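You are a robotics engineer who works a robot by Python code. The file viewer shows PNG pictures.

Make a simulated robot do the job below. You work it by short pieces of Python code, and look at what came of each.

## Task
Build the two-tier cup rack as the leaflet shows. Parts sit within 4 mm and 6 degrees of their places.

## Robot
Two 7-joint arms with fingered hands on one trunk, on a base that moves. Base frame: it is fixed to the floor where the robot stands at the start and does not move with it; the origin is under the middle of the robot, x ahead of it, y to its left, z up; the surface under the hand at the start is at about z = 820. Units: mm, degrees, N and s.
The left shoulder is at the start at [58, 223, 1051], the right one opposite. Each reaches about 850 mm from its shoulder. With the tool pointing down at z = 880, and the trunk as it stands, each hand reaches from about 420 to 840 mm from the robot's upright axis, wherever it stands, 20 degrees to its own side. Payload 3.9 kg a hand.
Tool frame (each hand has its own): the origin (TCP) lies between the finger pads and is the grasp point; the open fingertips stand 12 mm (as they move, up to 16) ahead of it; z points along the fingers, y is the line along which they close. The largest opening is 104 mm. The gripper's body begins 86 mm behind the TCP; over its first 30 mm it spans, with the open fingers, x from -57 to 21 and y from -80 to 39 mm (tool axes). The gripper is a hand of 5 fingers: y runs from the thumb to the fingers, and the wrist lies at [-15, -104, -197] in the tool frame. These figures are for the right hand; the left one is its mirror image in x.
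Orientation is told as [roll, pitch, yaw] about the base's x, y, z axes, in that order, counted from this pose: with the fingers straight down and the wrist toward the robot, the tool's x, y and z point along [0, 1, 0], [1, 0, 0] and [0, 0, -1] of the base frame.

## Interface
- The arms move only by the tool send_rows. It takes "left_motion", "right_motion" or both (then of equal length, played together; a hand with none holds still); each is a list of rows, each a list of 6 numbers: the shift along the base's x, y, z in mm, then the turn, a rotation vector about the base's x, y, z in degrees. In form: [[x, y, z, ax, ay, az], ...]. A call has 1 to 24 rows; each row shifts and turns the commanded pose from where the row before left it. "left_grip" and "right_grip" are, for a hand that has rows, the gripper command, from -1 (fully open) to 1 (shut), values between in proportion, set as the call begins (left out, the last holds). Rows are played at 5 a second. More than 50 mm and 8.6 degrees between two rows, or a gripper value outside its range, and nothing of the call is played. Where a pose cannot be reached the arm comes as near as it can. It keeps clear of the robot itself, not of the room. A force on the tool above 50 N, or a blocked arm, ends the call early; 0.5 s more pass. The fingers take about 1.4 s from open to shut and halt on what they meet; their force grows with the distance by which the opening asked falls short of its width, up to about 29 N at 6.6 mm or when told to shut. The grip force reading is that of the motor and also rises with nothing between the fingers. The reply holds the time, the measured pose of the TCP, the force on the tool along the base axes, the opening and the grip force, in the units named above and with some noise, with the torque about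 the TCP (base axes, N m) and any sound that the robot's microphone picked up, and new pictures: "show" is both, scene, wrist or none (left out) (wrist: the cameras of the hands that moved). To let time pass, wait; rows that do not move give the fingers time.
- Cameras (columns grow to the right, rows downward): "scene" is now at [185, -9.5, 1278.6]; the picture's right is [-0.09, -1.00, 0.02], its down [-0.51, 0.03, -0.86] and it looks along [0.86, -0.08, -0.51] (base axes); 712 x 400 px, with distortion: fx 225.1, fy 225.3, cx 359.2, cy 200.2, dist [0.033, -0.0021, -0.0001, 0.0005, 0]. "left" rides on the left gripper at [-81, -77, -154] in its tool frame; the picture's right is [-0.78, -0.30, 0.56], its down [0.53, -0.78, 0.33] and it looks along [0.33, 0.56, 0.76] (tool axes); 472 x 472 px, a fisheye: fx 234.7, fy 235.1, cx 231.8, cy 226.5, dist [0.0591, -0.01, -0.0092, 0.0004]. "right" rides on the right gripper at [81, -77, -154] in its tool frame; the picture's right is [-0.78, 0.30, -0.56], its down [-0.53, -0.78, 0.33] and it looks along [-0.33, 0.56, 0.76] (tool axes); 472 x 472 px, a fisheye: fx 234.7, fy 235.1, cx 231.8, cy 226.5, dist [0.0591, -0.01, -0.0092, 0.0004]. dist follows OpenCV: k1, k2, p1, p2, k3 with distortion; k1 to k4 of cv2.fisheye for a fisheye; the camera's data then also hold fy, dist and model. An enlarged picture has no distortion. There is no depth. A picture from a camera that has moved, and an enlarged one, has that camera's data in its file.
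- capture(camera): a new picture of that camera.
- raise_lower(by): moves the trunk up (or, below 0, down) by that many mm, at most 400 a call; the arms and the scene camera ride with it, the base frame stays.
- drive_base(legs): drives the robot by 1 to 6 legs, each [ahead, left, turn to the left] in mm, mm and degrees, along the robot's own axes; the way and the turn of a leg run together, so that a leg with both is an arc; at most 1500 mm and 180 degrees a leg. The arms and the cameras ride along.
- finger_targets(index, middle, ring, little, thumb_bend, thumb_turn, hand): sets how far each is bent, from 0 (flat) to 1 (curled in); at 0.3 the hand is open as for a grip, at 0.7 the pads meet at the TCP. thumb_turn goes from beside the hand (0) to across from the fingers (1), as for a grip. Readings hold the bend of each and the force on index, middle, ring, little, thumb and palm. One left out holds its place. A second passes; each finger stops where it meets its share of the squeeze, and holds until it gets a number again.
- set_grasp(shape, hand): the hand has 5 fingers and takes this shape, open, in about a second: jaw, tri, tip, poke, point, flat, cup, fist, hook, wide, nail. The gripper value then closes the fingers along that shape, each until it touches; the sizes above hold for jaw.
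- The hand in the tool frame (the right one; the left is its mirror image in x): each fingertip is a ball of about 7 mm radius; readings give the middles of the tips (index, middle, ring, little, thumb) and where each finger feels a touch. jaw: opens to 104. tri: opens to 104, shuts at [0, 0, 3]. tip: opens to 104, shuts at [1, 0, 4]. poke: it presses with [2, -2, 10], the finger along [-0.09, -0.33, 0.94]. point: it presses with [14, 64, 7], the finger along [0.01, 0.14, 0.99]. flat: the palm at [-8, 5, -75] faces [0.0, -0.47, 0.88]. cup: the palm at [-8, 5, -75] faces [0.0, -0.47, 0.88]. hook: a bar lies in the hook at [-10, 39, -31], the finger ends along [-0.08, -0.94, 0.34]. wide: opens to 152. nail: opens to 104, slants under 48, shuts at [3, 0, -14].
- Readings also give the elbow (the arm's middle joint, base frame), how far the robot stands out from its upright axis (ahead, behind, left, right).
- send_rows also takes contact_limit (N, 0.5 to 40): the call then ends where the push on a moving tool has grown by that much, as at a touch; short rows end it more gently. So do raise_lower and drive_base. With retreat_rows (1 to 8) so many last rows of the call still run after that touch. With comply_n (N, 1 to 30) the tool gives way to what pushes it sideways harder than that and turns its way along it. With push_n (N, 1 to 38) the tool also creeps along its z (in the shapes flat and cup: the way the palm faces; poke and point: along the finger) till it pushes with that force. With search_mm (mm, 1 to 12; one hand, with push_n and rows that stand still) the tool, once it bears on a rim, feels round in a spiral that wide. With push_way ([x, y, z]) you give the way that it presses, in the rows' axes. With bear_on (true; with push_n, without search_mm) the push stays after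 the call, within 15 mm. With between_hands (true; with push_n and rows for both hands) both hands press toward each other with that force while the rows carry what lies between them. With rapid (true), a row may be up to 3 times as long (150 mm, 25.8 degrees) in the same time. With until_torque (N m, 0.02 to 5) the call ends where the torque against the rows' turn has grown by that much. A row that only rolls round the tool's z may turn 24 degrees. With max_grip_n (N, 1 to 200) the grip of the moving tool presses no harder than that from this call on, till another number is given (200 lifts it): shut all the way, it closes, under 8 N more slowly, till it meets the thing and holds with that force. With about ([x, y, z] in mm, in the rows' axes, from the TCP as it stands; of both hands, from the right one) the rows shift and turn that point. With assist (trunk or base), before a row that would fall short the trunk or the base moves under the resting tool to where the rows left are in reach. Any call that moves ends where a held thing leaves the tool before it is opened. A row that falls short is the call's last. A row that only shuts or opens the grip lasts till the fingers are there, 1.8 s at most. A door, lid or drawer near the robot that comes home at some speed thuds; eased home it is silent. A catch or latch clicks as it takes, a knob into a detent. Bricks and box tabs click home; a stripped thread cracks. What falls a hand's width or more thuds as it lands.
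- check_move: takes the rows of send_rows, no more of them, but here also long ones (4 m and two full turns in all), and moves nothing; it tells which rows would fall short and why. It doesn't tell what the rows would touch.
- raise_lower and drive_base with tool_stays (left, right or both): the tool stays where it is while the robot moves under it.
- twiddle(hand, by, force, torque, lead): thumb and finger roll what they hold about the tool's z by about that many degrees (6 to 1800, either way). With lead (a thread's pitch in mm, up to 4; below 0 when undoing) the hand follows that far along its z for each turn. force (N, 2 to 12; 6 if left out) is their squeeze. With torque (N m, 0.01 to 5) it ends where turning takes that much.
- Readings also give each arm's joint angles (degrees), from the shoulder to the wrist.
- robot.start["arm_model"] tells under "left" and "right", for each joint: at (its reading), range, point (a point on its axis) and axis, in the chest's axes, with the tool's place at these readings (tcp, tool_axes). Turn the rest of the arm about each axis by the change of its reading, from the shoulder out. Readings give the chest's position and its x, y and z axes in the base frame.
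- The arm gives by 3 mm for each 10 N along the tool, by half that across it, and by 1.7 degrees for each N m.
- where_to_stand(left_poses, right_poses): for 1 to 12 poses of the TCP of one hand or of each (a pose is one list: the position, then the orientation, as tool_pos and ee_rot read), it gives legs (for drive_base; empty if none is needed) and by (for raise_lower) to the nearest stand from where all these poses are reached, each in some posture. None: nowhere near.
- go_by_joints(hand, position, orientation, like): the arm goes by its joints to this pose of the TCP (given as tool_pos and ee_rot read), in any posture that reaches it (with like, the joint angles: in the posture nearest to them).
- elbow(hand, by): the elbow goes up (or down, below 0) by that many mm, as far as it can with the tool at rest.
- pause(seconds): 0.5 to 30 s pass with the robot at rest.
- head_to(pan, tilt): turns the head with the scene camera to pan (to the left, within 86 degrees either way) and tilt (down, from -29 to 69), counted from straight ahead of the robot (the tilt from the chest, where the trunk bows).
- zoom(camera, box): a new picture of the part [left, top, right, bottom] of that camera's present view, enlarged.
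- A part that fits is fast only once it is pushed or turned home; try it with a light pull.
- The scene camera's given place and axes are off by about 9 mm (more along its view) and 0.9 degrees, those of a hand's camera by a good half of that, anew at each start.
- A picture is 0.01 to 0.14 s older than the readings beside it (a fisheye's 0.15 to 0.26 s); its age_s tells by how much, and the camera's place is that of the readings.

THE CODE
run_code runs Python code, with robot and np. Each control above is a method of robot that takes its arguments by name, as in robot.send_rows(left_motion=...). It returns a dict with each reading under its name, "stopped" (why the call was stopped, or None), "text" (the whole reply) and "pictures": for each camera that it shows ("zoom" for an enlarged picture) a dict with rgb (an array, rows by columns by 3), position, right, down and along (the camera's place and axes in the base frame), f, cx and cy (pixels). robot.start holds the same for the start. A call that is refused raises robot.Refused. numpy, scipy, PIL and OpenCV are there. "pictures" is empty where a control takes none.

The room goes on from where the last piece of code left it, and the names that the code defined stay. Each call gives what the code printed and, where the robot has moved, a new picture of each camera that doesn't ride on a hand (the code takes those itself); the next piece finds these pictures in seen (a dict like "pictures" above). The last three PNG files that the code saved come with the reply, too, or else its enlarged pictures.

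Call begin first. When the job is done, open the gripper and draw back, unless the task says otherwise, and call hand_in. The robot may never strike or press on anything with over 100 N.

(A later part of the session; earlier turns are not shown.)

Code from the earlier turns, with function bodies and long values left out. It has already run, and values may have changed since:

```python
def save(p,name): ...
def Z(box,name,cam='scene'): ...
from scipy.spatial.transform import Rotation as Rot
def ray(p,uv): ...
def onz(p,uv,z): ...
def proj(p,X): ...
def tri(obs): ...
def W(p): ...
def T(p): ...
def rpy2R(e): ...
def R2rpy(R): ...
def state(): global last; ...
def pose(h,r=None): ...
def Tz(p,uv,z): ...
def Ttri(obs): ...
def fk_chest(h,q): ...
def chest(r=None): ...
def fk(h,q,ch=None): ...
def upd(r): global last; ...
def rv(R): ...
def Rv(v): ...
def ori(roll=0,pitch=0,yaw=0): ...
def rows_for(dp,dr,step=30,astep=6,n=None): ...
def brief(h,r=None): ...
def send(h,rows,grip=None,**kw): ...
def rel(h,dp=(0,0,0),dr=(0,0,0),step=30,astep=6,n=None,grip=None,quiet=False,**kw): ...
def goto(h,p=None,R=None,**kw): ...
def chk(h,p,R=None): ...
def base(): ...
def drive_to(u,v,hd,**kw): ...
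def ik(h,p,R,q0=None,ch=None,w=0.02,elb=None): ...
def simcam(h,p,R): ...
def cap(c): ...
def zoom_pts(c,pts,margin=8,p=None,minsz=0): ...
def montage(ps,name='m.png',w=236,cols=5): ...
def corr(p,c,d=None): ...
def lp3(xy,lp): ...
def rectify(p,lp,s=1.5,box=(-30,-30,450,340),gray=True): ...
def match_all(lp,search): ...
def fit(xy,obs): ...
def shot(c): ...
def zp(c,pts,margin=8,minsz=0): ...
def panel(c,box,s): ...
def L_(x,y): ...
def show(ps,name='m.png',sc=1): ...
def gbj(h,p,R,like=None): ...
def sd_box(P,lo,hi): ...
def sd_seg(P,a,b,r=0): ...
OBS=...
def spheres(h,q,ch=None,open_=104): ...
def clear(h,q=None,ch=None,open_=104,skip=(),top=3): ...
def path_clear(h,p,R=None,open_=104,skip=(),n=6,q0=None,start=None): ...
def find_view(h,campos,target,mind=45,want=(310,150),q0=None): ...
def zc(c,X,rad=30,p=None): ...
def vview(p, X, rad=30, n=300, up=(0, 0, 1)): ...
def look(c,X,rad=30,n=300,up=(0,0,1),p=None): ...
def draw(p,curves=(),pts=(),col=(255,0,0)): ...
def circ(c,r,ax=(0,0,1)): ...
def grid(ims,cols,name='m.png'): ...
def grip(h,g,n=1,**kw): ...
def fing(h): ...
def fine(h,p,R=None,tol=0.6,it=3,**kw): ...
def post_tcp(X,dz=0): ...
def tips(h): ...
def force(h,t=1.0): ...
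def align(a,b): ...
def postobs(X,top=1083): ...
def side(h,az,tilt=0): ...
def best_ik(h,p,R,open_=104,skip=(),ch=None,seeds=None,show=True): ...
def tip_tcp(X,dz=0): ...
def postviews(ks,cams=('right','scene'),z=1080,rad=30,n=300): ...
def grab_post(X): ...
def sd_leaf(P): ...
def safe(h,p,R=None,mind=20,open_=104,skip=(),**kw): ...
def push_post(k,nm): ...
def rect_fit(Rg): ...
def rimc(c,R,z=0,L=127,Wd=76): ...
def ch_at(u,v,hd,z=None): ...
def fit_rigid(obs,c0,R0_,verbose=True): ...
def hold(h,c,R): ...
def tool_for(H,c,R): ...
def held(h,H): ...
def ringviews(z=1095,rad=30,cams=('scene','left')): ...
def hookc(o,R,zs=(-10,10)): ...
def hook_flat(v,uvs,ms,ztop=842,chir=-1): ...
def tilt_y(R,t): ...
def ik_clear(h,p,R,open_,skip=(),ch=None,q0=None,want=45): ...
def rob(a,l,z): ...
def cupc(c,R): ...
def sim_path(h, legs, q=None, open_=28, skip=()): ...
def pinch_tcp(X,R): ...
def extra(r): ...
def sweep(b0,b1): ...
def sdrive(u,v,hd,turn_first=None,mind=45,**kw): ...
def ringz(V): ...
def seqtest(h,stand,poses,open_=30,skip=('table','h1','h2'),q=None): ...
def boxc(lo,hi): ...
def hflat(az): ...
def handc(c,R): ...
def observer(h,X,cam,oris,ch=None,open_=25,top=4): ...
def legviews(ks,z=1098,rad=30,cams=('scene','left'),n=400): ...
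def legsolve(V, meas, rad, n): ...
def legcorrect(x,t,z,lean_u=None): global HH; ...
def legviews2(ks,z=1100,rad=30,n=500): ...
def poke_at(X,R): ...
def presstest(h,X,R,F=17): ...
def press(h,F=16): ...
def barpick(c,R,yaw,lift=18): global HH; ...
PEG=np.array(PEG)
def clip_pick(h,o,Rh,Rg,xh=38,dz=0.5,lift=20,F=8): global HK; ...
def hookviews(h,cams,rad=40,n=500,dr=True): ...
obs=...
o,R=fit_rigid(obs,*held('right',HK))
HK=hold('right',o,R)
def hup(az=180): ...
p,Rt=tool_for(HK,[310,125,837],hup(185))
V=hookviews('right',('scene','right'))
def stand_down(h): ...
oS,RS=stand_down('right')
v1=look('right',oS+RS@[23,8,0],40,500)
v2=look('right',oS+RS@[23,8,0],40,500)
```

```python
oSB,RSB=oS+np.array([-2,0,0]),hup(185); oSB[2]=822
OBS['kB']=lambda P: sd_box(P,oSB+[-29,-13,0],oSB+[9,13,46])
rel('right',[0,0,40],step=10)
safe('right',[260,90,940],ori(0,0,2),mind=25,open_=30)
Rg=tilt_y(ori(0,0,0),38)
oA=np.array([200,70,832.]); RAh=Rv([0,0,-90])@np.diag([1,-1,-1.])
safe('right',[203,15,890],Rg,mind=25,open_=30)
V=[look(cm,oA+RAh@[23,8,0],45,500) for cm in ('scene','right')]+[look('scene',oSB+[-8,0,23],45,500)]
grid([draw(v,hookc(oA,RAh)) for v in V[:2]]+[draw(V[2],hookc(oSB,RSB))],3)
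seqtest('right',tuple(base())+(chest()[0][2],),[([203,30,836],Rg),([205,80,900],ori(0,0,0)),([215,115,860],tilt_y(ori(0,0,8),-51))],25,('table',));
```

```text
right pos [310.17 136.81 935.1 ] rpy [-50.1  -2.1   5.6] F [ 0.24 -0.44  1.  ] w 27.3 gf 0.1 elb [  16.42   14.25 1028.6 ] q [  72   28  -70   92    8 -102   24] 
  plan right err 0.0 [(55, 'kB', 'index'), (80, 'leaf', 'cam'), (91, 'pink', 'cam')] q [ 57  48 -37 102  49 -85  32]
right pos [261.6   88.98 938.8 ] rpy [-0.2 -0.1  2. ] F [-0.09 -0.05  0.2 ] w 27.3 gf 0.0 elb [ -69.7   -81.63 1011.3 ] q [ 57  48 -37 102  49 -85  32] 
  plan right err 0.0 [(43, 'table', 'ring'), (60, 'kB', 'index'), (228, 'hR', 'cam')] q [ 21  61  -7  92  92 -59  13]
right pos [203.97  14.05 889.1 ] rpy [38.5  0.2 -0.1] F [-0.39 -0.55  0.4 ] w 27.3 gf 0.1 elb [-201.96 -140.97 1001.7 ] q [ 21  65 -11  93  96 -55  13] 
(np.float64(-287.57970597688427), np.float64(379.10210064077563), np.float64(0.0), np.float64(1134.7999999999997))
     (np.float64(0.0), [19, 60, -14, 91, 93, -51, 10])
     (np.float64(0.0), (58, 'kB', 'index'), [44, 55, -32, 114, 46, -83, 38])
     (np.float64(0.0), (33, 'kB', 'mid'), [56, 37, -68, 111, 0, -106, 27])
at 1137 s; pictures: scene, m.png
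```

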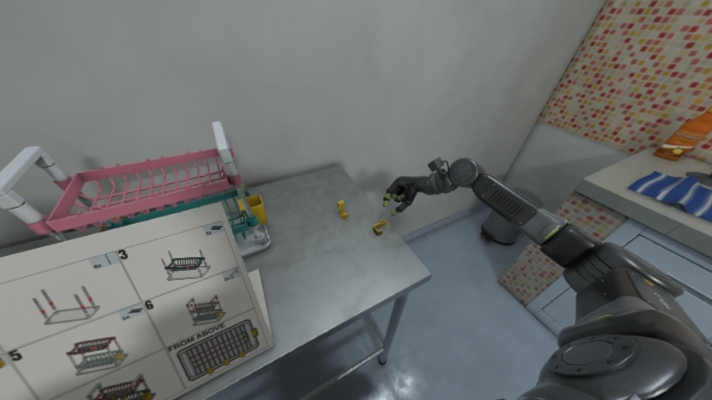

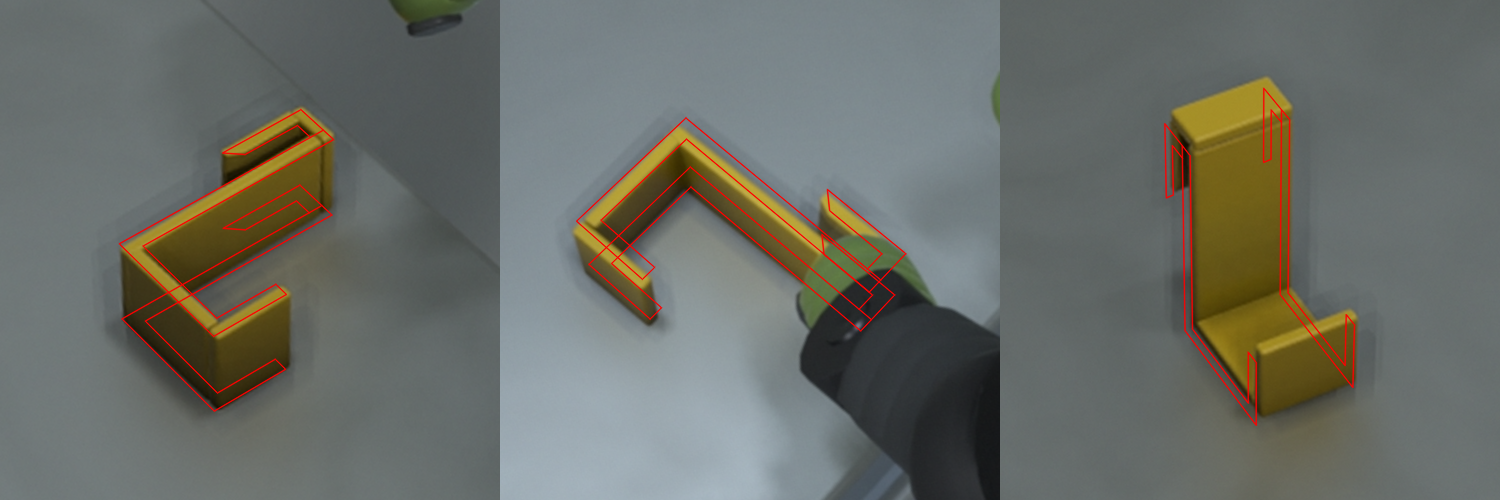

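```python
oA=oA+np.array([-0.7,0.3,0])
clip_pick('right',oA,RAh,Rg,lift=25)
V=hookviews('right',('scene','right'))
```

```text
right pos [201.72  30.32 859.3 ] rpy [38.2 -0.3 -0.1] F [ 0.66  0.47 -0.9 ] w 27.3 gf 0.0 elb [-206.92 -133.19  987.7 ] q [ 18  63 -12  94  94 -52  13] 
right pos [201.57  27.63 838.2 ] rpy [38.   0.3  0. ] F [-0.23  0.22 -0.1 ] w 27.3 gf 0.0 elb [-204.28 -134.73  980.  ] q [ 18  61 -14  92  93 -51  11] 
right pos [201.27  30.08 834.1 ] rpy [38.   0.3 -0.2] F [-0.15  0.49  0.3 ] w 27.3 gf 0.1 elb [-203.2  -125.75  978.  ] q [ 18  60 -14  92  93 -51  11] 
right tip w 5.1 gf 8.3 tips [[1.8, 7.4, 4.9], [-9.4, -3.5, -58.2], [-25.0, -6.4, -65.1], [-36.0, -6.8, -69.7], [-0.1, -12.8, 2.6]] ff [7.4, 0.0, 0.0, 0.0, 7.3, 0.1] [('right_touch', [[0.8, 3.7, 4.5], None, None, None, [0.4, -6.6, 3.0]])]
right fingers w 5.0 gf 7.3 tips [[1.8, 7.4, 4.9], [-9.0, -1.5, -58.5], [-24.6, -4.9, -64.3], [-37.0, -8.1, -68.1], [-0.1, -12.8, 2.6]] ff [7.4, 0.0, 0.1, 0.1, 7.4, 0.0] [('right_touch', [[1.1, 3.7, 3.6], None, None, None, [-0.1, -6.6, 2.9]])]
right pos [202.28  29.49 858.6 ] rpy [38.5  0.1 -0.1] F [ 0.4  0.1 -0.5] w 5.0 gf 7.0 elb [-202.83 -133.83  987.2 ] q [ 19  62 -13  93  93 -52  13] 
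right fingers w 5.0 gf 7.0 tips [[1.8, 7.4, 4.9], [-9.0, -1.5, -58.5], [-24.6, -4.9, -64.3], [-37.0, -8.1, -68.1], [-0.1, -12.8, 2.6]] ff [7.4, 0.1, 0.1, 0.0, 7.4, 0.1] [('right_touch', [[1.0, 3.4, 3.5], None, None, None, [0.1, -6.8, 3.2]])]
at 1147 s; pictures: scene, m.png
```

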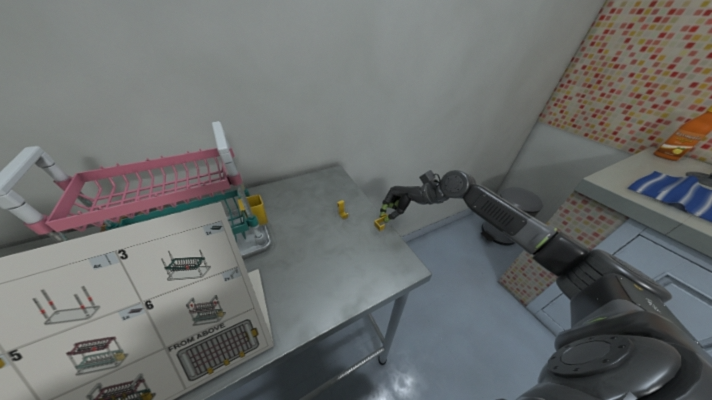

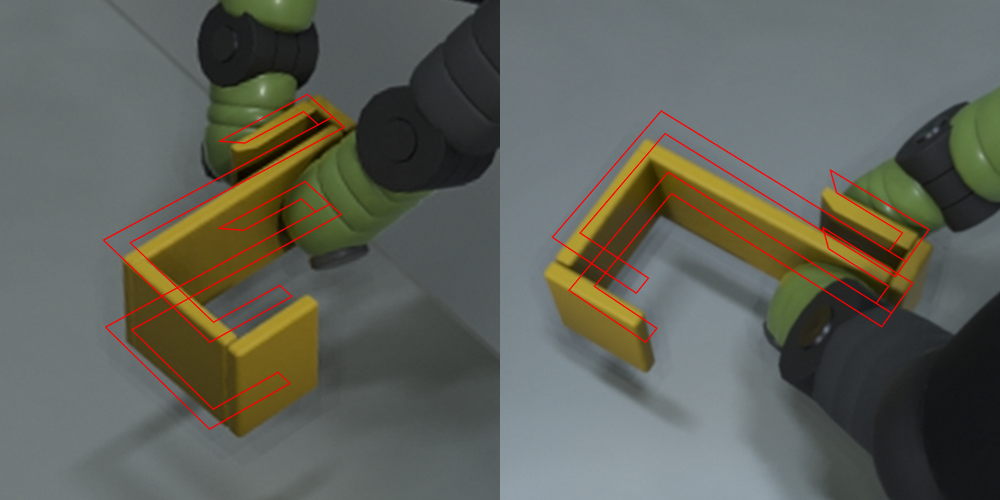

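```python
obs=[(V[0],m,uv) for m,uv in [((0,0,-10),(124,257)),((0,27.5,-10),(235,353)),((16,27.5,-10),(318,303)),((28,-6.6,-10),(231,146)),((46,-6.6,-10),(318,97)),((0,27.5,10),(240,437)),((16,27.5,10),(318,386))]]
obs+=[(V[1],m,uv) for m,uv in [((0,0,-10),(146,139)),((0,27.5,-10),(44,273)),((16,27.5,-10),(137,326)),((28,-6.6,-10),(325,188)),((46,-6.6,-10),(430,243)),((16,27.5,10),(150,371))]]
o,R=fit_rigid(obs,*held('right',HK)); HK=hold('right',o,R)
p,Rt=tool_for(HK,[205,115,837],hup(187)); print(p,Rot.from_matrix(Rt@ori(0,0,0).T).as_euler('xyz',degrees=True))
rel('right',[0,10,28],step=8)
safe('right',[203,80,900],ori(0,0,2),mind=25,open_=10)
safe('right',p+[0,0,15],Rt,mind=15,open_=10,astep=5)
safe('right',p,Rt,mind=15,open_=10); fing('right')
v0=hookviews('right',('right',))[0]; v0=draw(v0,hookc(*held('right',HK)))
oS,RS=stand_down('right')
v1=look('right',oS+RS@[23,8,0],40,500)
rel('right',[0,8,35],step=6,contact_limit=3)
v2=look('right',oS+RS@[23,8,0],40,500)
grid([v0]+[draw(v,hookc(oS,RS)) for v in (v1,v2)],3)
```

```text
fit [195.87  68.07 856.02] rpy [-179.38   -1.15  -86.88] res [ 0.33 -0.18  0.85  0.32  0.13  0.16  0.53  0.42  0.08 -0.14  0.28  0.37  0.06  0.41  0.71 -0.42  0.65 -0.42 -0.17 -0.66 -0.18 -0.37 -0.54 -0.49 -0.19 -0.24]
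[209.07 117.26 875.92] [-50.34  -3.22   6.21]
right pos [203.15  39.71 888.9 ] rpy [38.5  0.1 -0.1] F [-0.16 -0.54  0.3 ] w 5.0 gf 7.3 elb [-199.01 -139.27  998.9 ] q [ 21  64 -13  97  92 -54  18] 
  plan right err 0.0 [(45, 'table', 'ring'), (66, 'kB', 'index'), (212, 'leaf', 'cam')] q [ 44  56 -33 114  48 -81  37]
right pos [202.24  80.98 899.  ] rpy [-0.3  0.1  1.9] F [ 0.81 -0.02  0.  ] w 4.7 gf 7.2 elb [-128.39 -115.02 1000.3 ] q [ 44  57 -34 115  48 -81  38] 
  plan right err 0.0 [(50, 'kB', 'index'), (56, 'table', 'index'), (85, 'leaf', 'cam')] q [  59   37  -69  115    1 -110   29]
right pos [208.75 116.02 890.6 ] rpy [-50.4  -3.3   6.2] F [-0.01  0.22  0.  ] w 4.7 gf 7.7 elb [-40.69 -32.03 985.3 ] q [  58   38  -69  115    0 -110   29] 
  plan right err 0.0 [(41, 'table', 'index'), (47, 'kB', 'index'), (85, 'leaf', 'cam')] q [  57   37  -70  114   -1 -109   30]
right pos [209.24 117.64 876.4 ] rpy [-50.4  -3.3   6.2] F [-0.35 -0.41 -0.4 ] w 4.7 gf 7.5 elb [-42.09 -30.28 976.6 ] q [  57   37  -69  114   -1 -109   30] 
right fingers w 4.7 gf 7.5 tips [[1.8, 7.4, 4.9], [-9.0, -1.5, -58.5], [-24.6, -4.9, -64.3], [-37.0, -8.1, -68.1], [0.2, -13.7, 2.5]] ff [7.3, 0.0, 0.0, 0.0, 7.2, 0.0] [('right_touch', [[1.2, 3.4, 3.4], None, None, None, [-0.8, -7.0, 2.6]])]
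   [205.19 115.43 826.37] [ 0.26  0.14 -0.1 ]
   [205.01 115.34 825.97] [-0.35 -0.19  0.  ]
   [202.53 116.16 823.37] [-0.68  0.2   0.3 ]
   [205.23 115.34 821.87] [-0.19 -1.35  0.1 ]
   [204.92 115.29 821.37] [-0.39 -0.32 -0.4 ]
   [204.19 114.33 821.27] [0.44 0.24 0.2 ]
   [204.84 115.29 819.86] [ 0.99 -0.15  2.9 ]
right tip w 23.7 gf 0.0 tips [[0.2, 19.5, 4.0], [-9.1, -3.7, -47.7], [-23.9, -6.1, -57.2], [-37.1, -8.0, -62.4], [-0.1, -20.8, 3.0]] ff [0.0, 0.0, 0.1, 0.0, 0.0, 0.1] []
right pos [207.98 127.4  893.9 ] rpy [-50.3  -3.4   6.2] F [0.17 0.32 0.6 ] w 23.7 gf 0.1 elb [-31.54 -22.02 981.2 ] q [  59   36  -69  115    1 -112   30]
at 1165 s; pictures: scene, m.png
```

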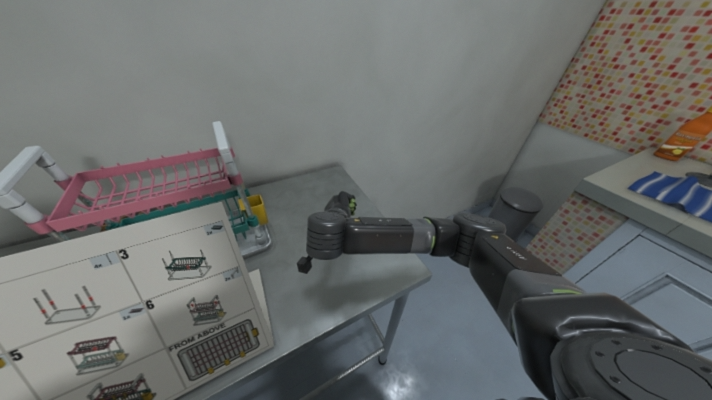

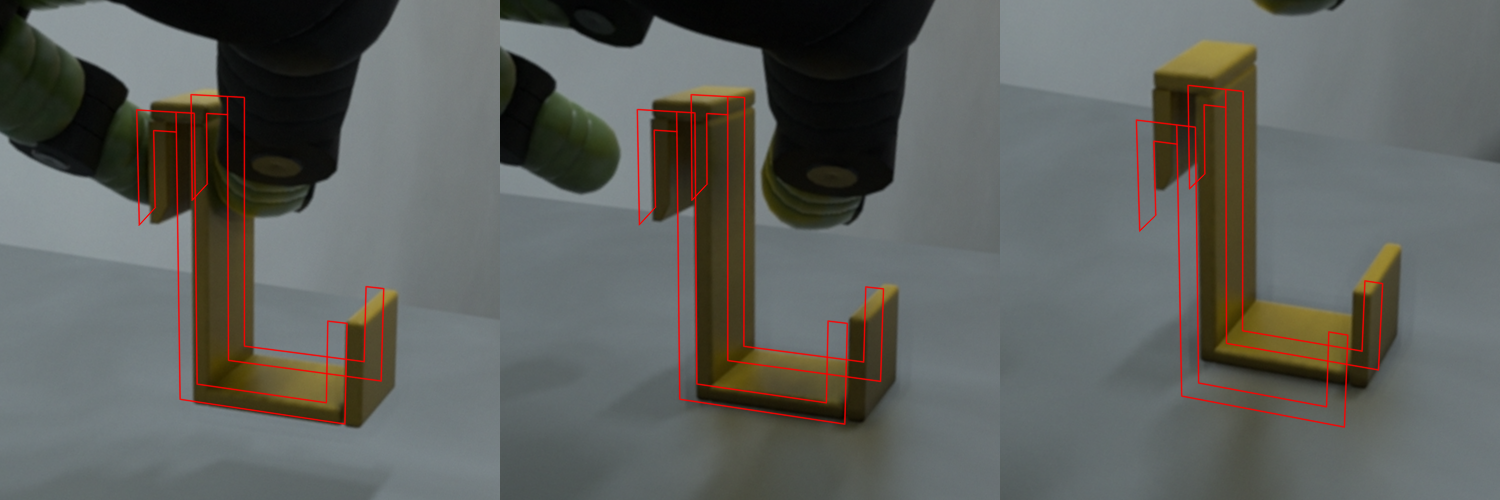

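```python
oSA,RSA=oS+np.array([-2.5,0,0]),hup(187); oSA[2]=822
OBS['kA']=lambda P: sd_box(P,oSA+[-29,-13,0],oSA+[9,13,46])
rel('right',[0,0,40],step=10)
safe('right',[200,110,980],ori(0,0,5),mind=25,open_=30)
SLOT=np.array([[279.2,591.6,1055.5],[280.8,516.3,1055.5],[282.5,441.8,1055.5]])
Rv0=ori(0,0,1.3)
for st in ((-295,450,10,1270),(-295,500,10,1270),(-295,450,20,1270),(-295,520,0,1270)):
    seqtest('right',st,[([205,115,950],Rv0),([205,115,862],Rv0),([310,125,862],Rv0),([280,200,1180],Rv0),([280,592,1180],Rv0),([280,592,1053],Rv0),([281,516,1053],Rv0),([283,442,1053],tilt_y(Rv0,-15))],10,('table','kA','kB','pink'))
```

```text
right pos [208.62 127.06 933.2 ] rpy [-50.3  -3.4   6.2] F [-1.12  0.19 -0.7 ] w 23.7 gf 0.1 elb [ -20.44  -23.67 1008.1 ] q [  65   36  -69  117    6 -115   28] 
  plan right err 0.0 [(61, 'kA', 'thumb'), (76, 'kB', 'index'), (87, 'leaf', 'cam')] q [ 56  51 -31 115  53 -95  35]
right pos [199.65 109.09 980.5 ] rpy [-0.1 -0.2  5.1] F [ 0.05 -0.31  0.6 ] w 23.7 gf 0.0 elb [ -82.71  -89.96 1007.7 ] q [ 54  50 -29 116  53 -96  35] 
(-295, 450, 10, 1270)
     (np.float64(0.0), [24, 80, -36, 113, 47, -52, 50])
     (np.float64(0.0), (174, 'leaf', 'cam'), [18, 71, -40, 105, 35, -45, 52])
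     (np.float64(0.0), (147, 'hR', 'cam'), [37, 56, -43, 82, 43, -49, 33])
     (np.float64(0.0), (124, 'hR', 'cam'), [71, 55, -37, 102, 56, -97, 37])
     (np.float64(0.0), (48, 'hR', 'ring'), [88, -2, -58, 68, 35, -102, 60])
     (np.float64(0.0), (34, 'hL', 'palm'), [76, 1, -65, 72, 29, -93, 66])
     (np.float64(0.0), (46, 'hL', 'palm'), [73, 13, -63, 86, 31, -95, 64])
     (np.float64(0.0), (8, 'hR', 'little'), [75, 19, -68, 89, 31, -103, 58])
(-295, 500, 10, 1270)
     (np.float64(0.0), [30, 88, -47, 109, 54, -41, 46])
     (np.float64(0.0), (174, 'leaf', 'cam'), [25, 79, -51, 100, 41, -35, 51])
     (np.float64(0.0), (147, 'hR', 'cam'), [41, 62, -52, 77, 53, -41, 28])
     (np.float64(0.0), (124, 'hR', 'cam'), [73, 64, -42, 100, 63, -90, 34])
     (np.float64(0.0), (48, 'hR', 'ring'), [89, 8, -61, 78, 42, -102, 63])
     (np.float64(0.0), (34, 'hL', 'palm'), [77, 11, -68, 82, 34, -93, 68])
     (np.float64(0.0), (46, 'hL', 'palm'), [74, 23, -65, 93, 37, -93, 66])
     (np.float64(0.0), (8, 'hR', 'little'), [77, 28, -70, 95, 36, -100, 59])
(-295, 450, 20, 1270)
     (np.float64(0.0), [41, 100, -68, 119, 41, -38, 70])
     (np.float64(0.0), (174, 'leaf', 'cam'), [37, 90, -76, 110, 22, -33, 84])
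     (np.float64(0.0), (147, 'hR', 'cam'), [47, 77, -72, 90, 44, -35, 57])
     (np.float64(0.0), (124, 'hR', 'cam'), [79, 78, -52, 110, 68, -88, 45])
     (np.float64(0.0), (48, 'hR', 'ring'), [93, 15, -68, 80, 47, -103, 71])
     (np.float64(0.0), (34, 'hL', 'palm'), [81, 17, -74, 84, 39, -94, 77])
     (np.float64(0.0), (46, 'hL', 'palm'), [79, 30, -72, 96, 41, -94, 77])
     (np.float64(0.0), (8, 'hR', 'little'), [81, 35, -77, 99, 41, -102, 69])
(-295, 520, 0, 1270)
     (np.float64(0.0), [28, 61, -25, 99, 52, -61, 21])
     (np.float64(0.0), (174, 'leaf', 'cam'), [23, 56, -28, 91, 46, -50, 19])
     (np.float64(0.0), (147, 'hR', 'cam'), [43, 40, -33, 64, 47, -52, 6])
     (np.float64(0.0), (124, 'hR', 'cam'), [71, 43, -32, 90, 51, -97, 22])
     (np.float64(0.0), (48, 'hR', 'ring'), [85, -6, -52, 70, 31, -101, 51])
     (np.float64(0.0), (34, 'hL', 'palm'), [71, -2, -59, 74, 25, -91, 56])
     (np.float64(0.0), (46, 'hL', 'palm'), [69, 9, -56, 85, 28, -93, 52])
     (np.float64(0.0), (8, 'hR', 'little'), [71, 15, -61, 87, 26, -99, 46])
at 1169 s; pictures: scene
```

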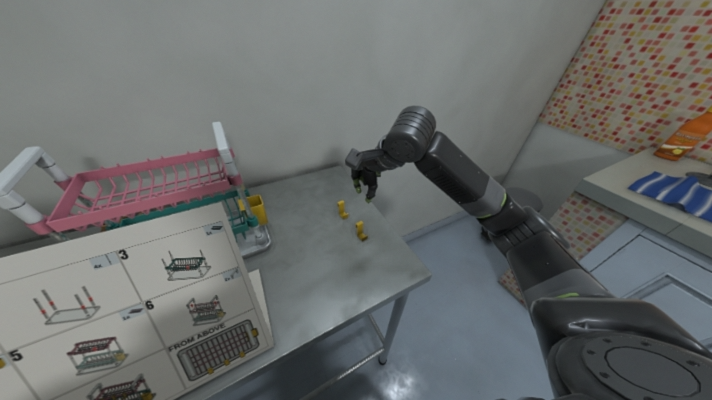

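```python
r=upd(robot.raise_lower(by=135,tool_stays='right')); extra(r); print(chest()[0]); brief('right'); brief('left')
print([clear('left',None,ch_at(-310,v,hd),25,(),2) for v,hd in ((530,0),(530,12))])
r=drive_to(-310,530,12,tool_stays='right'); brief('right'); brief('left')
r=upd(robot.head_to(pan=-40,tilt=38))
safe('right',[205,95,910],ori(0,0,5),mind=20,open_=30)
V=[look(cm,oSA+[-8,0,23],40,500) for cm in ('scene','right')]
grid([draw(v,hookc(oSA,RSA)) for v in V],2)
```

```text
[-321.78  378.13 1269.5 ]
right pos [199.15 109.39 977.7 ] rpy [-0.1 -0.1  5.1] F [ 0.64 -0.56 -0.3 ] w 23.7 gf 0.1 elb [-140.43  -87.9  1099.2 ] q [ 36  50 -36 110  41 -75  34] 
left pos [  47.25  697.41 1322.7 ] rpy [ -0.1 -29.9  -8. ] F [ 0.27 -0.08  0.5 ] w 20.3 gf 0.1 elb [-228.3   918.43 1217.  ] q [ 31  76  27 138  80 -87  37] 
[[(188, 'lwall', 'upper'), (273, 'leaf', 'index')], [(188, 'lwall', 'upper'), (326, 'leaf', 'index')]]
base [-316.15  530.36   12.2 ] None
right pos [201.5  111.56 979.5 ] rpy [0.2 0.  5.4] F [-0.01  0.22  0.1 ] w 23.7 gf 0.1 elb [-172.63   -0.77 1283.  ] q [  3  93 -23 101  72 -35  28] 
left pos [ -49.43  913.47 1323.6 ] rpy [ -0.1 -30.    4. ] F [-0.24  0.66  0.1 ] w 20.3 gf 0.0 elb [-363.86 1074.95 1218.6 ] q [ 31  76  26 138  80 -87  37] 
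  plan right err 0.0 [(33, 'kA', 'thumb'), (57, 'kB', 'index'), (79, 'table', 'thumb')] q [  3  82 -25  93  66 -34  23]
right pos [204.51  95.58 911.  ] rpy [-0.2  0.1  4.8] F [ 0.56 -0.83  0.1 ] w 23.7 gf 0.1 elb [-170.73   -1.34 1221.8 ] q [  3  83 -25  94  65 -34  25]
at 1180 s; pictures: scene, m.png
```

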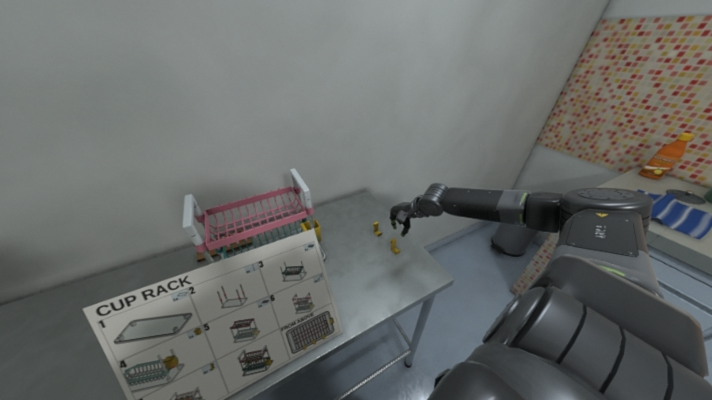

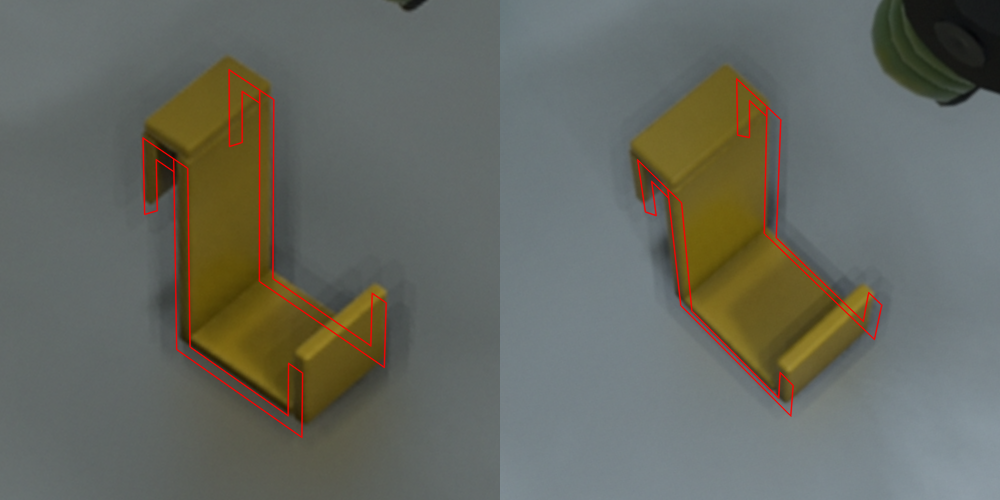

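```python
MU=[(46,-6.6,-10),(46,-6.6,10),(46,3,10),(46,3,-10),(16,27.5,-10),(16,27.5,10),(0,27.5,-10)]
obs=[(V[0],m,uv) for m,uv in zip(MU,[(144,122),(227,56),(270,84),(186,152),(306,362),(387,290),(307,424)])]+[(V[1],m,uv) for m,uv in zip(MU,[(130,146),(227,64),(269,103),(176,186),(290,374),(374,292),(288,403)])]
o,R=fit_rigid(obs,oSA,RSA); az=np.degrees(np.arctan2(R[1,1],R[0,1])); print(az,R)
oSA=o+R@[38,0,0]-[0,0,38]; RSA=hup(az); print(oSA)
Rg=ori(0,0,az+180)
grip('right',0.45)
clip_pick('right',oSA,RSA,Rg,xh=38,dz=0,lift=30,F=8)
V=hookviews('right',('scene','right'))
```

```text
fit [203.22 115.37 823.5 ] rpy [135.66 -88.73 -37.39] res [-0.86  0.36 -0.69  0.05 -0.29  0.09 -0.29  0.2  -0.69 -0.65 -0.61 -0.38 -0.95  0.02  0.49  0.    0.58  0.03  1.03  0.07  0.33  0.2   0.49 -0.17  0.98 -0.11
  0.43  0.56]
-171.7216300168387 [[ 0.02 -0.99  0.14]
 [-0.01 -0.14 -0.99]
 [ 1.    0.02 -0.02]]
[203.88 114.86 823.49]
right pos [206.05 115.14 890.6 ] rpy [-0.  -0.1  8.2] F [0.7 0.6 0.3] w 25.7 gf 0.1 elb [-167.87    6.66 1193.5 ] q [  5  78 -26  92  64 -34  20] 
right pos [205.3  114.62 865.2 ] rpy [0.1 0.3 8.7] F [-0.47  0.66 -0.2 ] w 25.7 gf 0.2 elb [-164.68   13.82 1179.1 ] q [  6  74 -27  89  64 -33  17] 
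right pos [205.22 114.57 864.4 ] rpy [ 0.  -0.2  8.2] F [ 0.44  0.24 -0.5 ] w 25.7 gf 0.1 elb [-167.     12.23 1175.  ] q [  5  74 -27  89  62 -33  19] 
right tip w 5.8 gf 7.8 tips [[2.5, 8.6, 3.8], [-8.2, -3.3, -57.5], [-24.9, -6.4, -64.4], [-35.8, -7.1, -69.9], [-1.0, -10.4, 3.5]] ff [7.7, 0.1, 0.1, 0.1, 7.7, 0.0] [('right_touch', [[1.1, 4.7, 4.6], None, None, None, [-0.5, -6.2, 3.1]])]
right fingers w 5.0 gf 7.6 tips [[2.5, 8.6, 3.8], [-8.3, -1.9, -59.7], [-24.5, -5.3, -65.0], [-36.1, -8.0, -69.1], [-1.0, -10.4, 3.5]] ff [7.3, 0.0, 0.0, 0.1, 7.4, 0.0] [('right_touch', [[0.7, 3.9, 4.1], None, None, None, [1.1, -5.7, 3.8]])]
right pos [206.45 113.54 894.6 ] rpy [ 0.  -0.2  8.2] F [-0.66 -0.24  0.1 ] w 5.0 gf 7.5 elb [-167.6     4.88 1199.2 ] q [  4  78 -25  93  64 -34  20] 
right fingers w 5.0 gf 7.5 tips [[2.5, 8.6, 3.8], [-8.3, -1.9, -59.7], [-24.5, -5.3, -65.0], [-35.3, -8.7, -67.9], [-1.0, -10.4, 3.5]] ff [7.3, 0.0, 0.0, 0.1, 7.4, 0.0] [('right_touch', [[1.4, 3.4, 3.9], None, None, None, [0.9, -6.5, 3.6]])]
at 1190 s; pictures: scene, m.png
```

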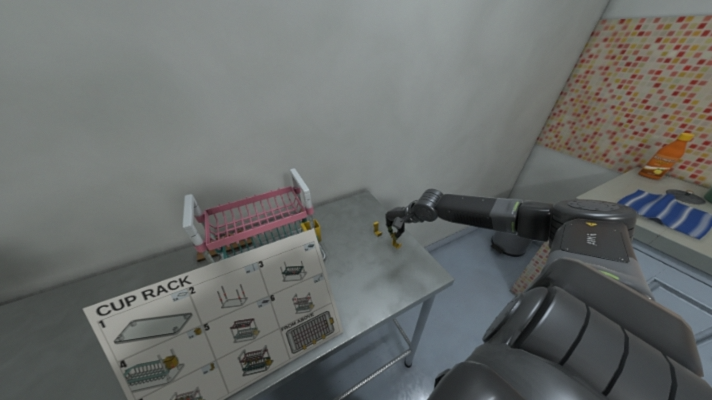

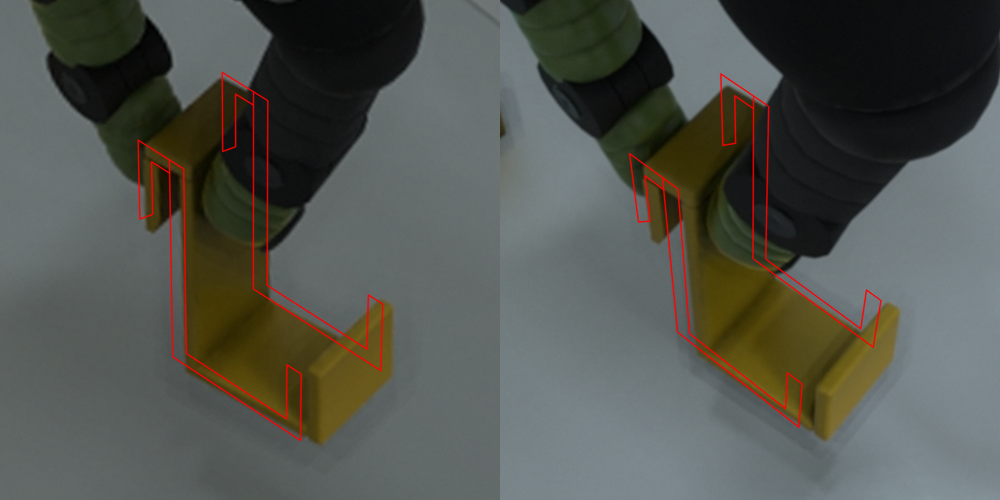

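```python
del OBS['kA']
safe('right',[240,170,1200],ori(0,0,3),mind=25,open_=10)
safe('right',[270,450,1210],ori(0,0,1.3),mind=25,open_=10)
print(chk('right',[275,592,1130],ori(0,0,1.3))['text'][:200])
r=upd(robot.head_to(pan=-8,tilt=32))
oris=[(r_,p_,y_) for r_ in (-30,0,20) for p_ in (-20,-40,-60) for y_ in (-15,-30,-50,-70,-90)]
for cam in ([220,860,1180],[190,870,1180],[170,860,1200]): print(cam); ob=observer('left',[275,592,1050],cam,oris)
```

```text
plan right err 0.0 [(84, 'kB', 'mid'), (115, 'table', 'thumb'), (182, 'leaf', 'cam')] q [ 57  68 -22  97  64 -94  22]
right pos [ 239.22  170.93 1200.7 ] rpy [-0.2  0.3  3. ] F [-0.42  0.57 -0.4 ] w 4.7 gf 7.0 elb [ -78.    46.  1211.4] q [ 56  68 -20  98  64 -95  21] 
  plan right err 0.0 [(77, 'hR', 'index'), (110, 'sFR', 'index'), (129, 'leaf', 'thumb')] q [  76   29  -42   93   42 -109   46]
right pos [ 272.46  451.55 1207.6 ] rpy [-0.   0.3  1.4] F [ 0.45 -0.21 -0.4 ] w 4.6 gf 7.1 elb [  51.09  222.78 1221.  ] q [  77   31  -45   93   44 -108   48] 
every row is in reach
right fingertips at the last pose, as now bent (base frame): [[919.0, 99.0, 1127.0], [904.0, 95.0, 1190.0], [894.0, 81.0, 1196.0], [886.0, 72.0, 1199.0], [901.0, 107.0, 1128.0]]
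every row is in reach
right fingertips at the last pose, as now bent (base frame): [[919.0, 99.0, 1127.0], [904.0, 95.0, 1190.0], [894.0, 81.0, 1196.0], [886.0, 72.0, 1199.0], [901.0, 107.0, 1128.0]]
[220, 860, 1180]
[190, 870, 1180]
(np.float64(81.95833258765643), (20, -20, -70), array([ 349.,  808., 1096.]), 37, (81, 'leaf', 'cam'), array([ 77,   7,  -8,  22,  66, -75, -93]))
(np.float64(81.32843684070896), (-30, -20, -30), array([ 301.,  798., 1043.]), 33, (77, 'leaf', 'thumb2'), array([ 69,  10,  -3,  23,  69, -78, -50]))
(np.float64(71.90890300388105), (-30, -40, -30), array([ 334.,  779., 1096.]), 36, (80, 'leaf', 'cam'), array([ 74,   7,  11,  12,  74, -75, -70]))
[170, 860, 1200]
(np.float64(98.24155075523936), (20, -20, -70), array([ 329.,  798., 1116.]), 33, (96, 'leaf', 'cam'), array([ 70,  11, -14,  41,  70, -78, -81]))
(np.float64(96.99251897425205), (0, -20, -50), array([ 312.,  816., 1082.]), 36, (96, 'leaf', 'thumb2'), array([ 67,  13, -14,  40,  68, -78, -61]))
(np.float64(95.71077265295263), (20, -40, -70), array([ 337.,  778., 1160.]), 38, (92, 'hL', 'index'), array([ 67,   9,  -3,  41,  79, -76, -83]))
(np.float64(95.649637163272), (0, -40, -50), array([ 334.,  791., 1132.]), 38, (95, 'leaf', 'cam'), array([ 65,  10,  -3,  41,  78, -73, -68]))
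at 1196 s; pictures: scene
```

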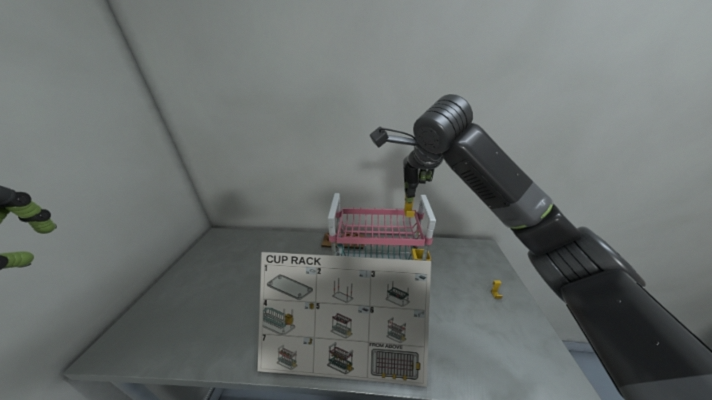

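```python
safe('left',[250,860,1260],ori(0,-30,-40),mind=40,open_=25)
safe('left',[322,816,1110],ori(5,-25,-58),mind=40,open_=25)
RU=hup(181.3)
def slot_o(k,du=0,dz=0): # hook origin when hanging (spine's inner face 1.9 mm in front of the rim's middle)
    return SLOT[k]+np.array([-1.9+du,0,-43+dz])
p,Rt=tool_for(HK,slot_o(0,-8,35),RU)
safe('right',[p[0],p[1],1170],Rt,mind=20,open_=10)
safe('right',p,Rt,mind=10,open_=10,step=15); fine('right',p,Rt,it=2); fing('right')
o,R=held('right',HK)
V=[look(cm,o+R@[18,8,0],45,600) for cm in ('scene','right','left')]
grid([draw(v,hookc(o,R),PEG[:2]) for v in V],3)
```

```text
plan left err 0.0 [(168, 'leaf', 'thumb'), (186, 'lwall', 'upper'), (219, 'hL', 'index')] q [ 70  32 -22  71  83 -75 -31]
left pos [ 250.56  858.28 1259.5 ] rpy [  0. -30. -40.] F [ 0.38 -0.71  0.4 ] w 20.3 gf 0.0 elb [-130.26  985.07 1200.3 ] q [ 71  35 -28  72  88 -71 -30] 
  plan left err 0.0 [(112, 'leaf', 'cam'), (116, 'hL', 'index'), (129, 'sFL', 'index')] q [ 74  17 -32  33  92 -73 -72]
left pos [ 325.57  816.8  1109.6 ] rpy [  4.8 -25.2 -57.9] F [1.29 0.13 0.4 ] w 20.3 gf 0.1 elb [ -63.93  896.5  1201.8 ] q [ 74  17 -31  33  91 -74 -72] 
  plan right err 0.0 [(61, 'hL', 'index'), (89, 'hR', 'ring'), (91, 'sFL', 'index')] q [  79   12  -54   81   36 -104   57]
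right pos [ 267.19  590.9  1172.5 ] rpy [-0.1 -0.4  1.1] F [-0.26 -0.14 -0.6 ] w 4.6 gf 7.1 elb [  67.46  326.2  1222.  ] q [  80   13  -55   82   37 -104   59] 
  plan right err 0.0 [(16, 'pink', 'ring'), (41, 'hL', 'index'), (47, 'sFL', 'index')] q [ 72  15 -59  84  33 -97  61]
right pos [ 269.94  591.69 1087.  ] rpy [-0.1 -0.4  1.1] F [-0.2   0.58 -0.1 ] w 4.6 gf 7.0 elb [  57.89  310.4  1175.8 ] q [ 72  15 -60  84  33 -97  62] 
right pos [ 270.71  591.31 1089.2 ] rpy [0.  0.1 1.2] F [-0.54  0.16  0.3 ] w 4.6 gf 7.7 elb [  58.59  309.53 1179.  ] q [ 72  15 -59  84  33 -97  62] 
right fingers w 4.6 gf 7.7 tips [[2.5, 8.6, 3.8], [-8.3, -1.9, -59.7], [-24.5, -5.3, -65.0], [-35.3, -8.7, -67.9], [1.1, -11.4, 2.8]] ff [7.2, 0.0, 0.1, 0.0, 7.1, 0.0] [('right_touch', [[1.7, 3.9, 4.3], None, None, None, [0.7, -5.4, 3.1]])]
at 1206 s; pictures: scene, m.png
```

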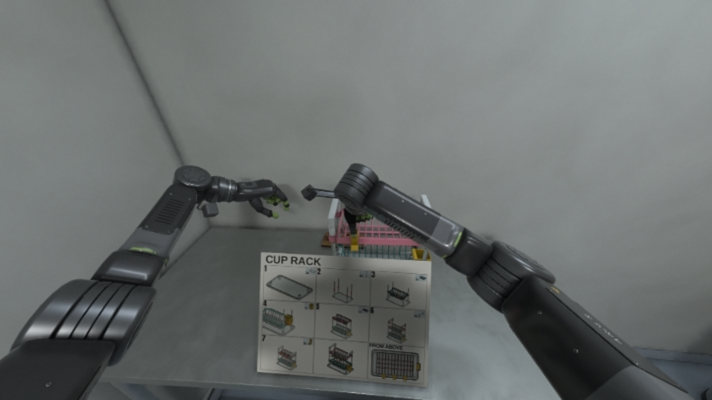

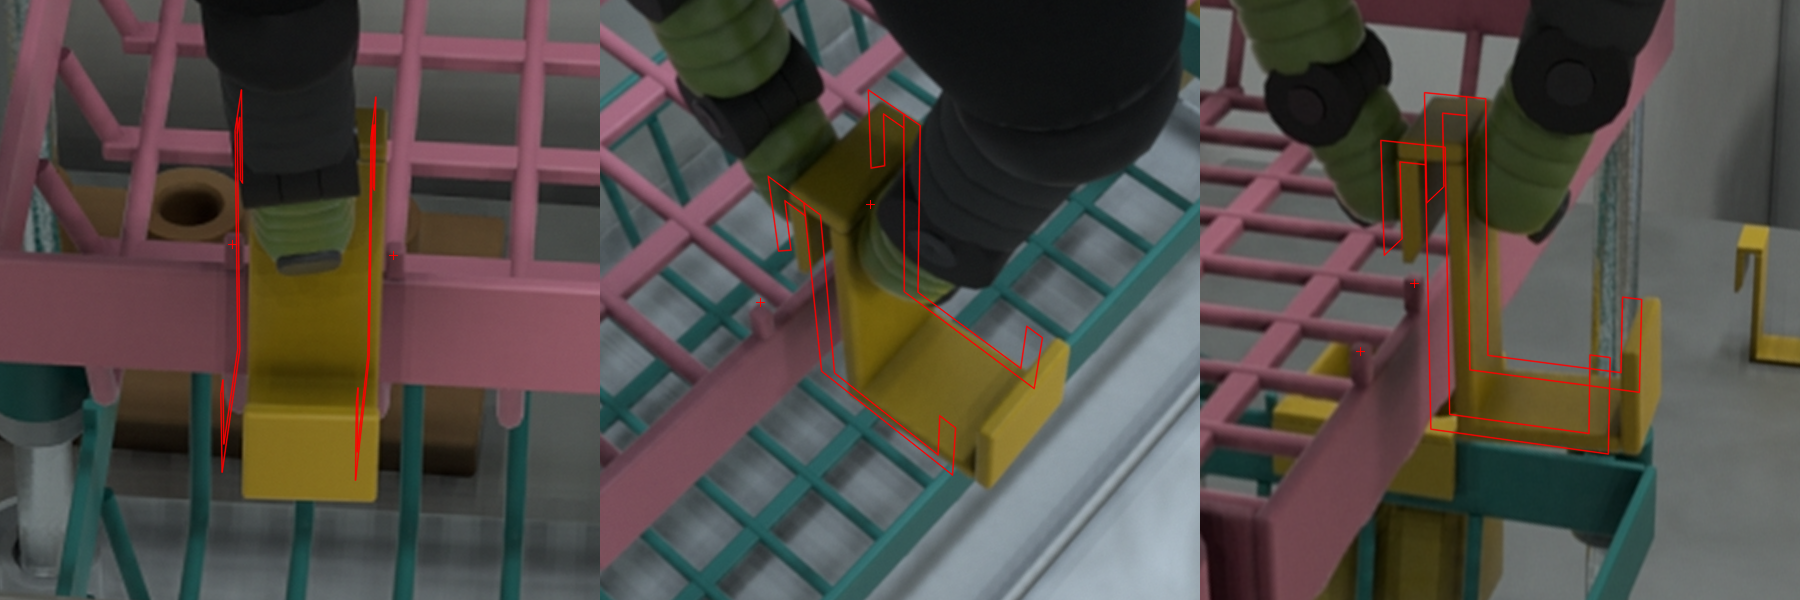

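```python
obs=[(V[0],m,uv) for m,uv in [((16,27.5,-10),(243,415)),((16,27.5,10),(378,418)),((0,27.5,-10),(243,499)),((0,27.5,10),(377,501)),((46,-6.6,10),(388,109)),((46,3,10),(386,148))]]
obs+=[(V[1],m,uv) for m,uv in [((46,-6.6,-10),(190,186)),((46,3,-10),(243,222)),((46,-6.6,10),(280,100)),((16,27.5,-10),(390,432)),((16,27.5,10),(470,348)),((0,27.5,-10),(388,490))]]
obs+=[(V[2],m,uv) for m,uv in [((46,-6.6,-10),(198,147)),((46,3,-10),(265,150)),((16,27.5,-10),(441,351)),((16,27.5,10),(461,298)),((0,27.5,-10),(440,455)),((28,-6.6,-10),(202,262))]]
o,R=fit_rigid(obs,*held('right',HK)); print('err',rv(R@RU.T)); HK=hold('right',o,R)
a,e=Ttri([(V[0],(233,238)),(V[1],(163,305)),(V[2],(162,348))]); print(a,e)
b,e=Ttri([(V[0],(395,247)),(V[2],(212,281))]); print(b,e)
SLOT[0]=(a+b)/2-[0,0,5.8]; print(SLOT[0])
p,Rt=tool_for(HK,slot_o(0,-0.3,23),RU); print(p-pose('right')[0])
goto('right',p+[-3,0,0],Rt,step=3,astep=1,quiet=True); fine('right',p,Rt,tol=0.5,it=3); print(held('right',HK)[0]-slot_o(0))
def slotviews(k,cams=('scene','right','left'),rad=32,dz=0):
    V=[look(cm,SLOT[k]+[-3,0,dz],rad,600) for cm in cams]; grid(V,len(V)); return V
V=slotviews(0,dz=3)
```

```text
fit [ 265.25  590.31 1046.57] rpy [108.89 -86.9  -14.41] res [-0.55 -0.23 -0.33  0.01 -0.72 -0.5  -0.67 -0.12 -0.37  0.89 -0.2   0.84  0.03  0.11  0.26 -0.15  0.39 -0.24 -0.16 -0.37 -0.29 -1.78 -0.23 -1.51  0.34  0.52
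  0.05  0.46 -0.2   0.34  0.2  -0.15  0.27 -0.65  0.92  0.57]
err [0.86 2.98 3.18]
[ 278.59  604.11 1061.86] [0.7, 0.6, 0.2]
[ 280.07  578.92 1061.4 ] [0.4, 0.4]
[ 279.33  591.51 1055.83]
[  9.72   1.6  -10.53]
right pos [ 280.46  592.8  1078.3 ] rpy [-0.5 -2.9 -1.7] F [ 0.95 -0.29  0.5 ] w 4.8 gf 6.6 elb [  56.2   313.13 1173.6 ] q [ 71  14 -61  83  29 -96  64] 
[-0.24  0.12 22.62]
at 1209 s; pictures: scene, m.png
```

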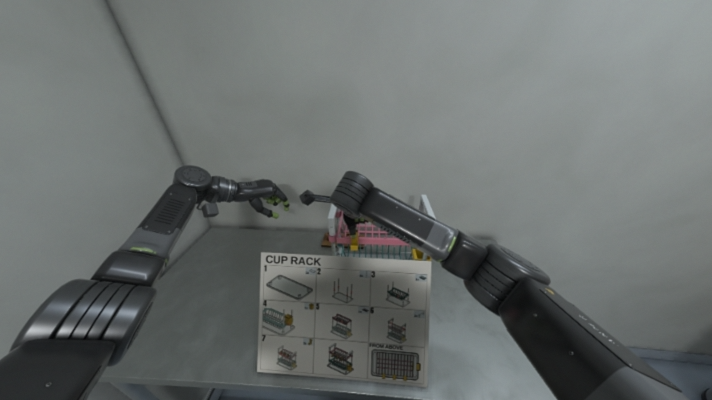

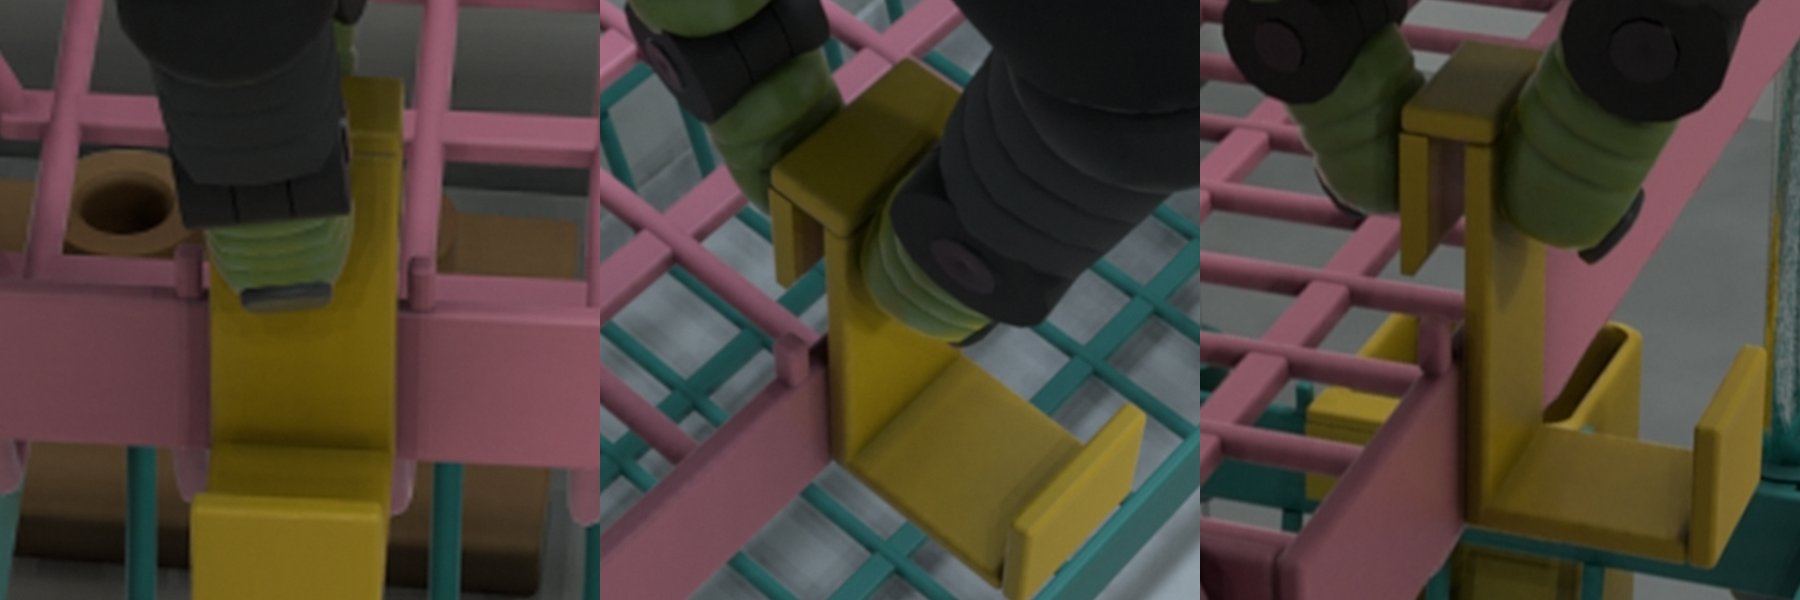

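```python
r=rel('right',[0,0,-13],step=1.5,contact_limit=2.5); print(held('right',HK)[0]-slot_o(0),force('right',0.5)); fing('right')
V=slotviews(0,dz=0)
```

```text
right pos [ 279.96  593.1  1065.5 ] rpy [-0.5 -2.9 -1.7] F [ 0.18  0.09 -0.4 ] w 4.8 gf 7.6 elb [  53.67  315.74 1168.1 ] q [ 70  14 -61  83  28 -95  65] 
[-0.74  0.42  9.82] [-0.01  0.22  0.6 ]
right fingers w 4.8 gf 7.4 tips [[2.5, 8.6, 3.8], [-8.3, -1.9, -59.7], [-24.5, -5.3, -65.0], [-35.3, -8.7, -67.9], [1.1, -11.4, 2.8]] ff [7.2, 0.1, 0.1, 0.0, 7.2, 0.0] [('right_touch', [[0.9, 3.8, 3.0], None, None, None, [0.8, -4.3, 3.2]])]
at 1212 s; pictures: scene, m.png
```

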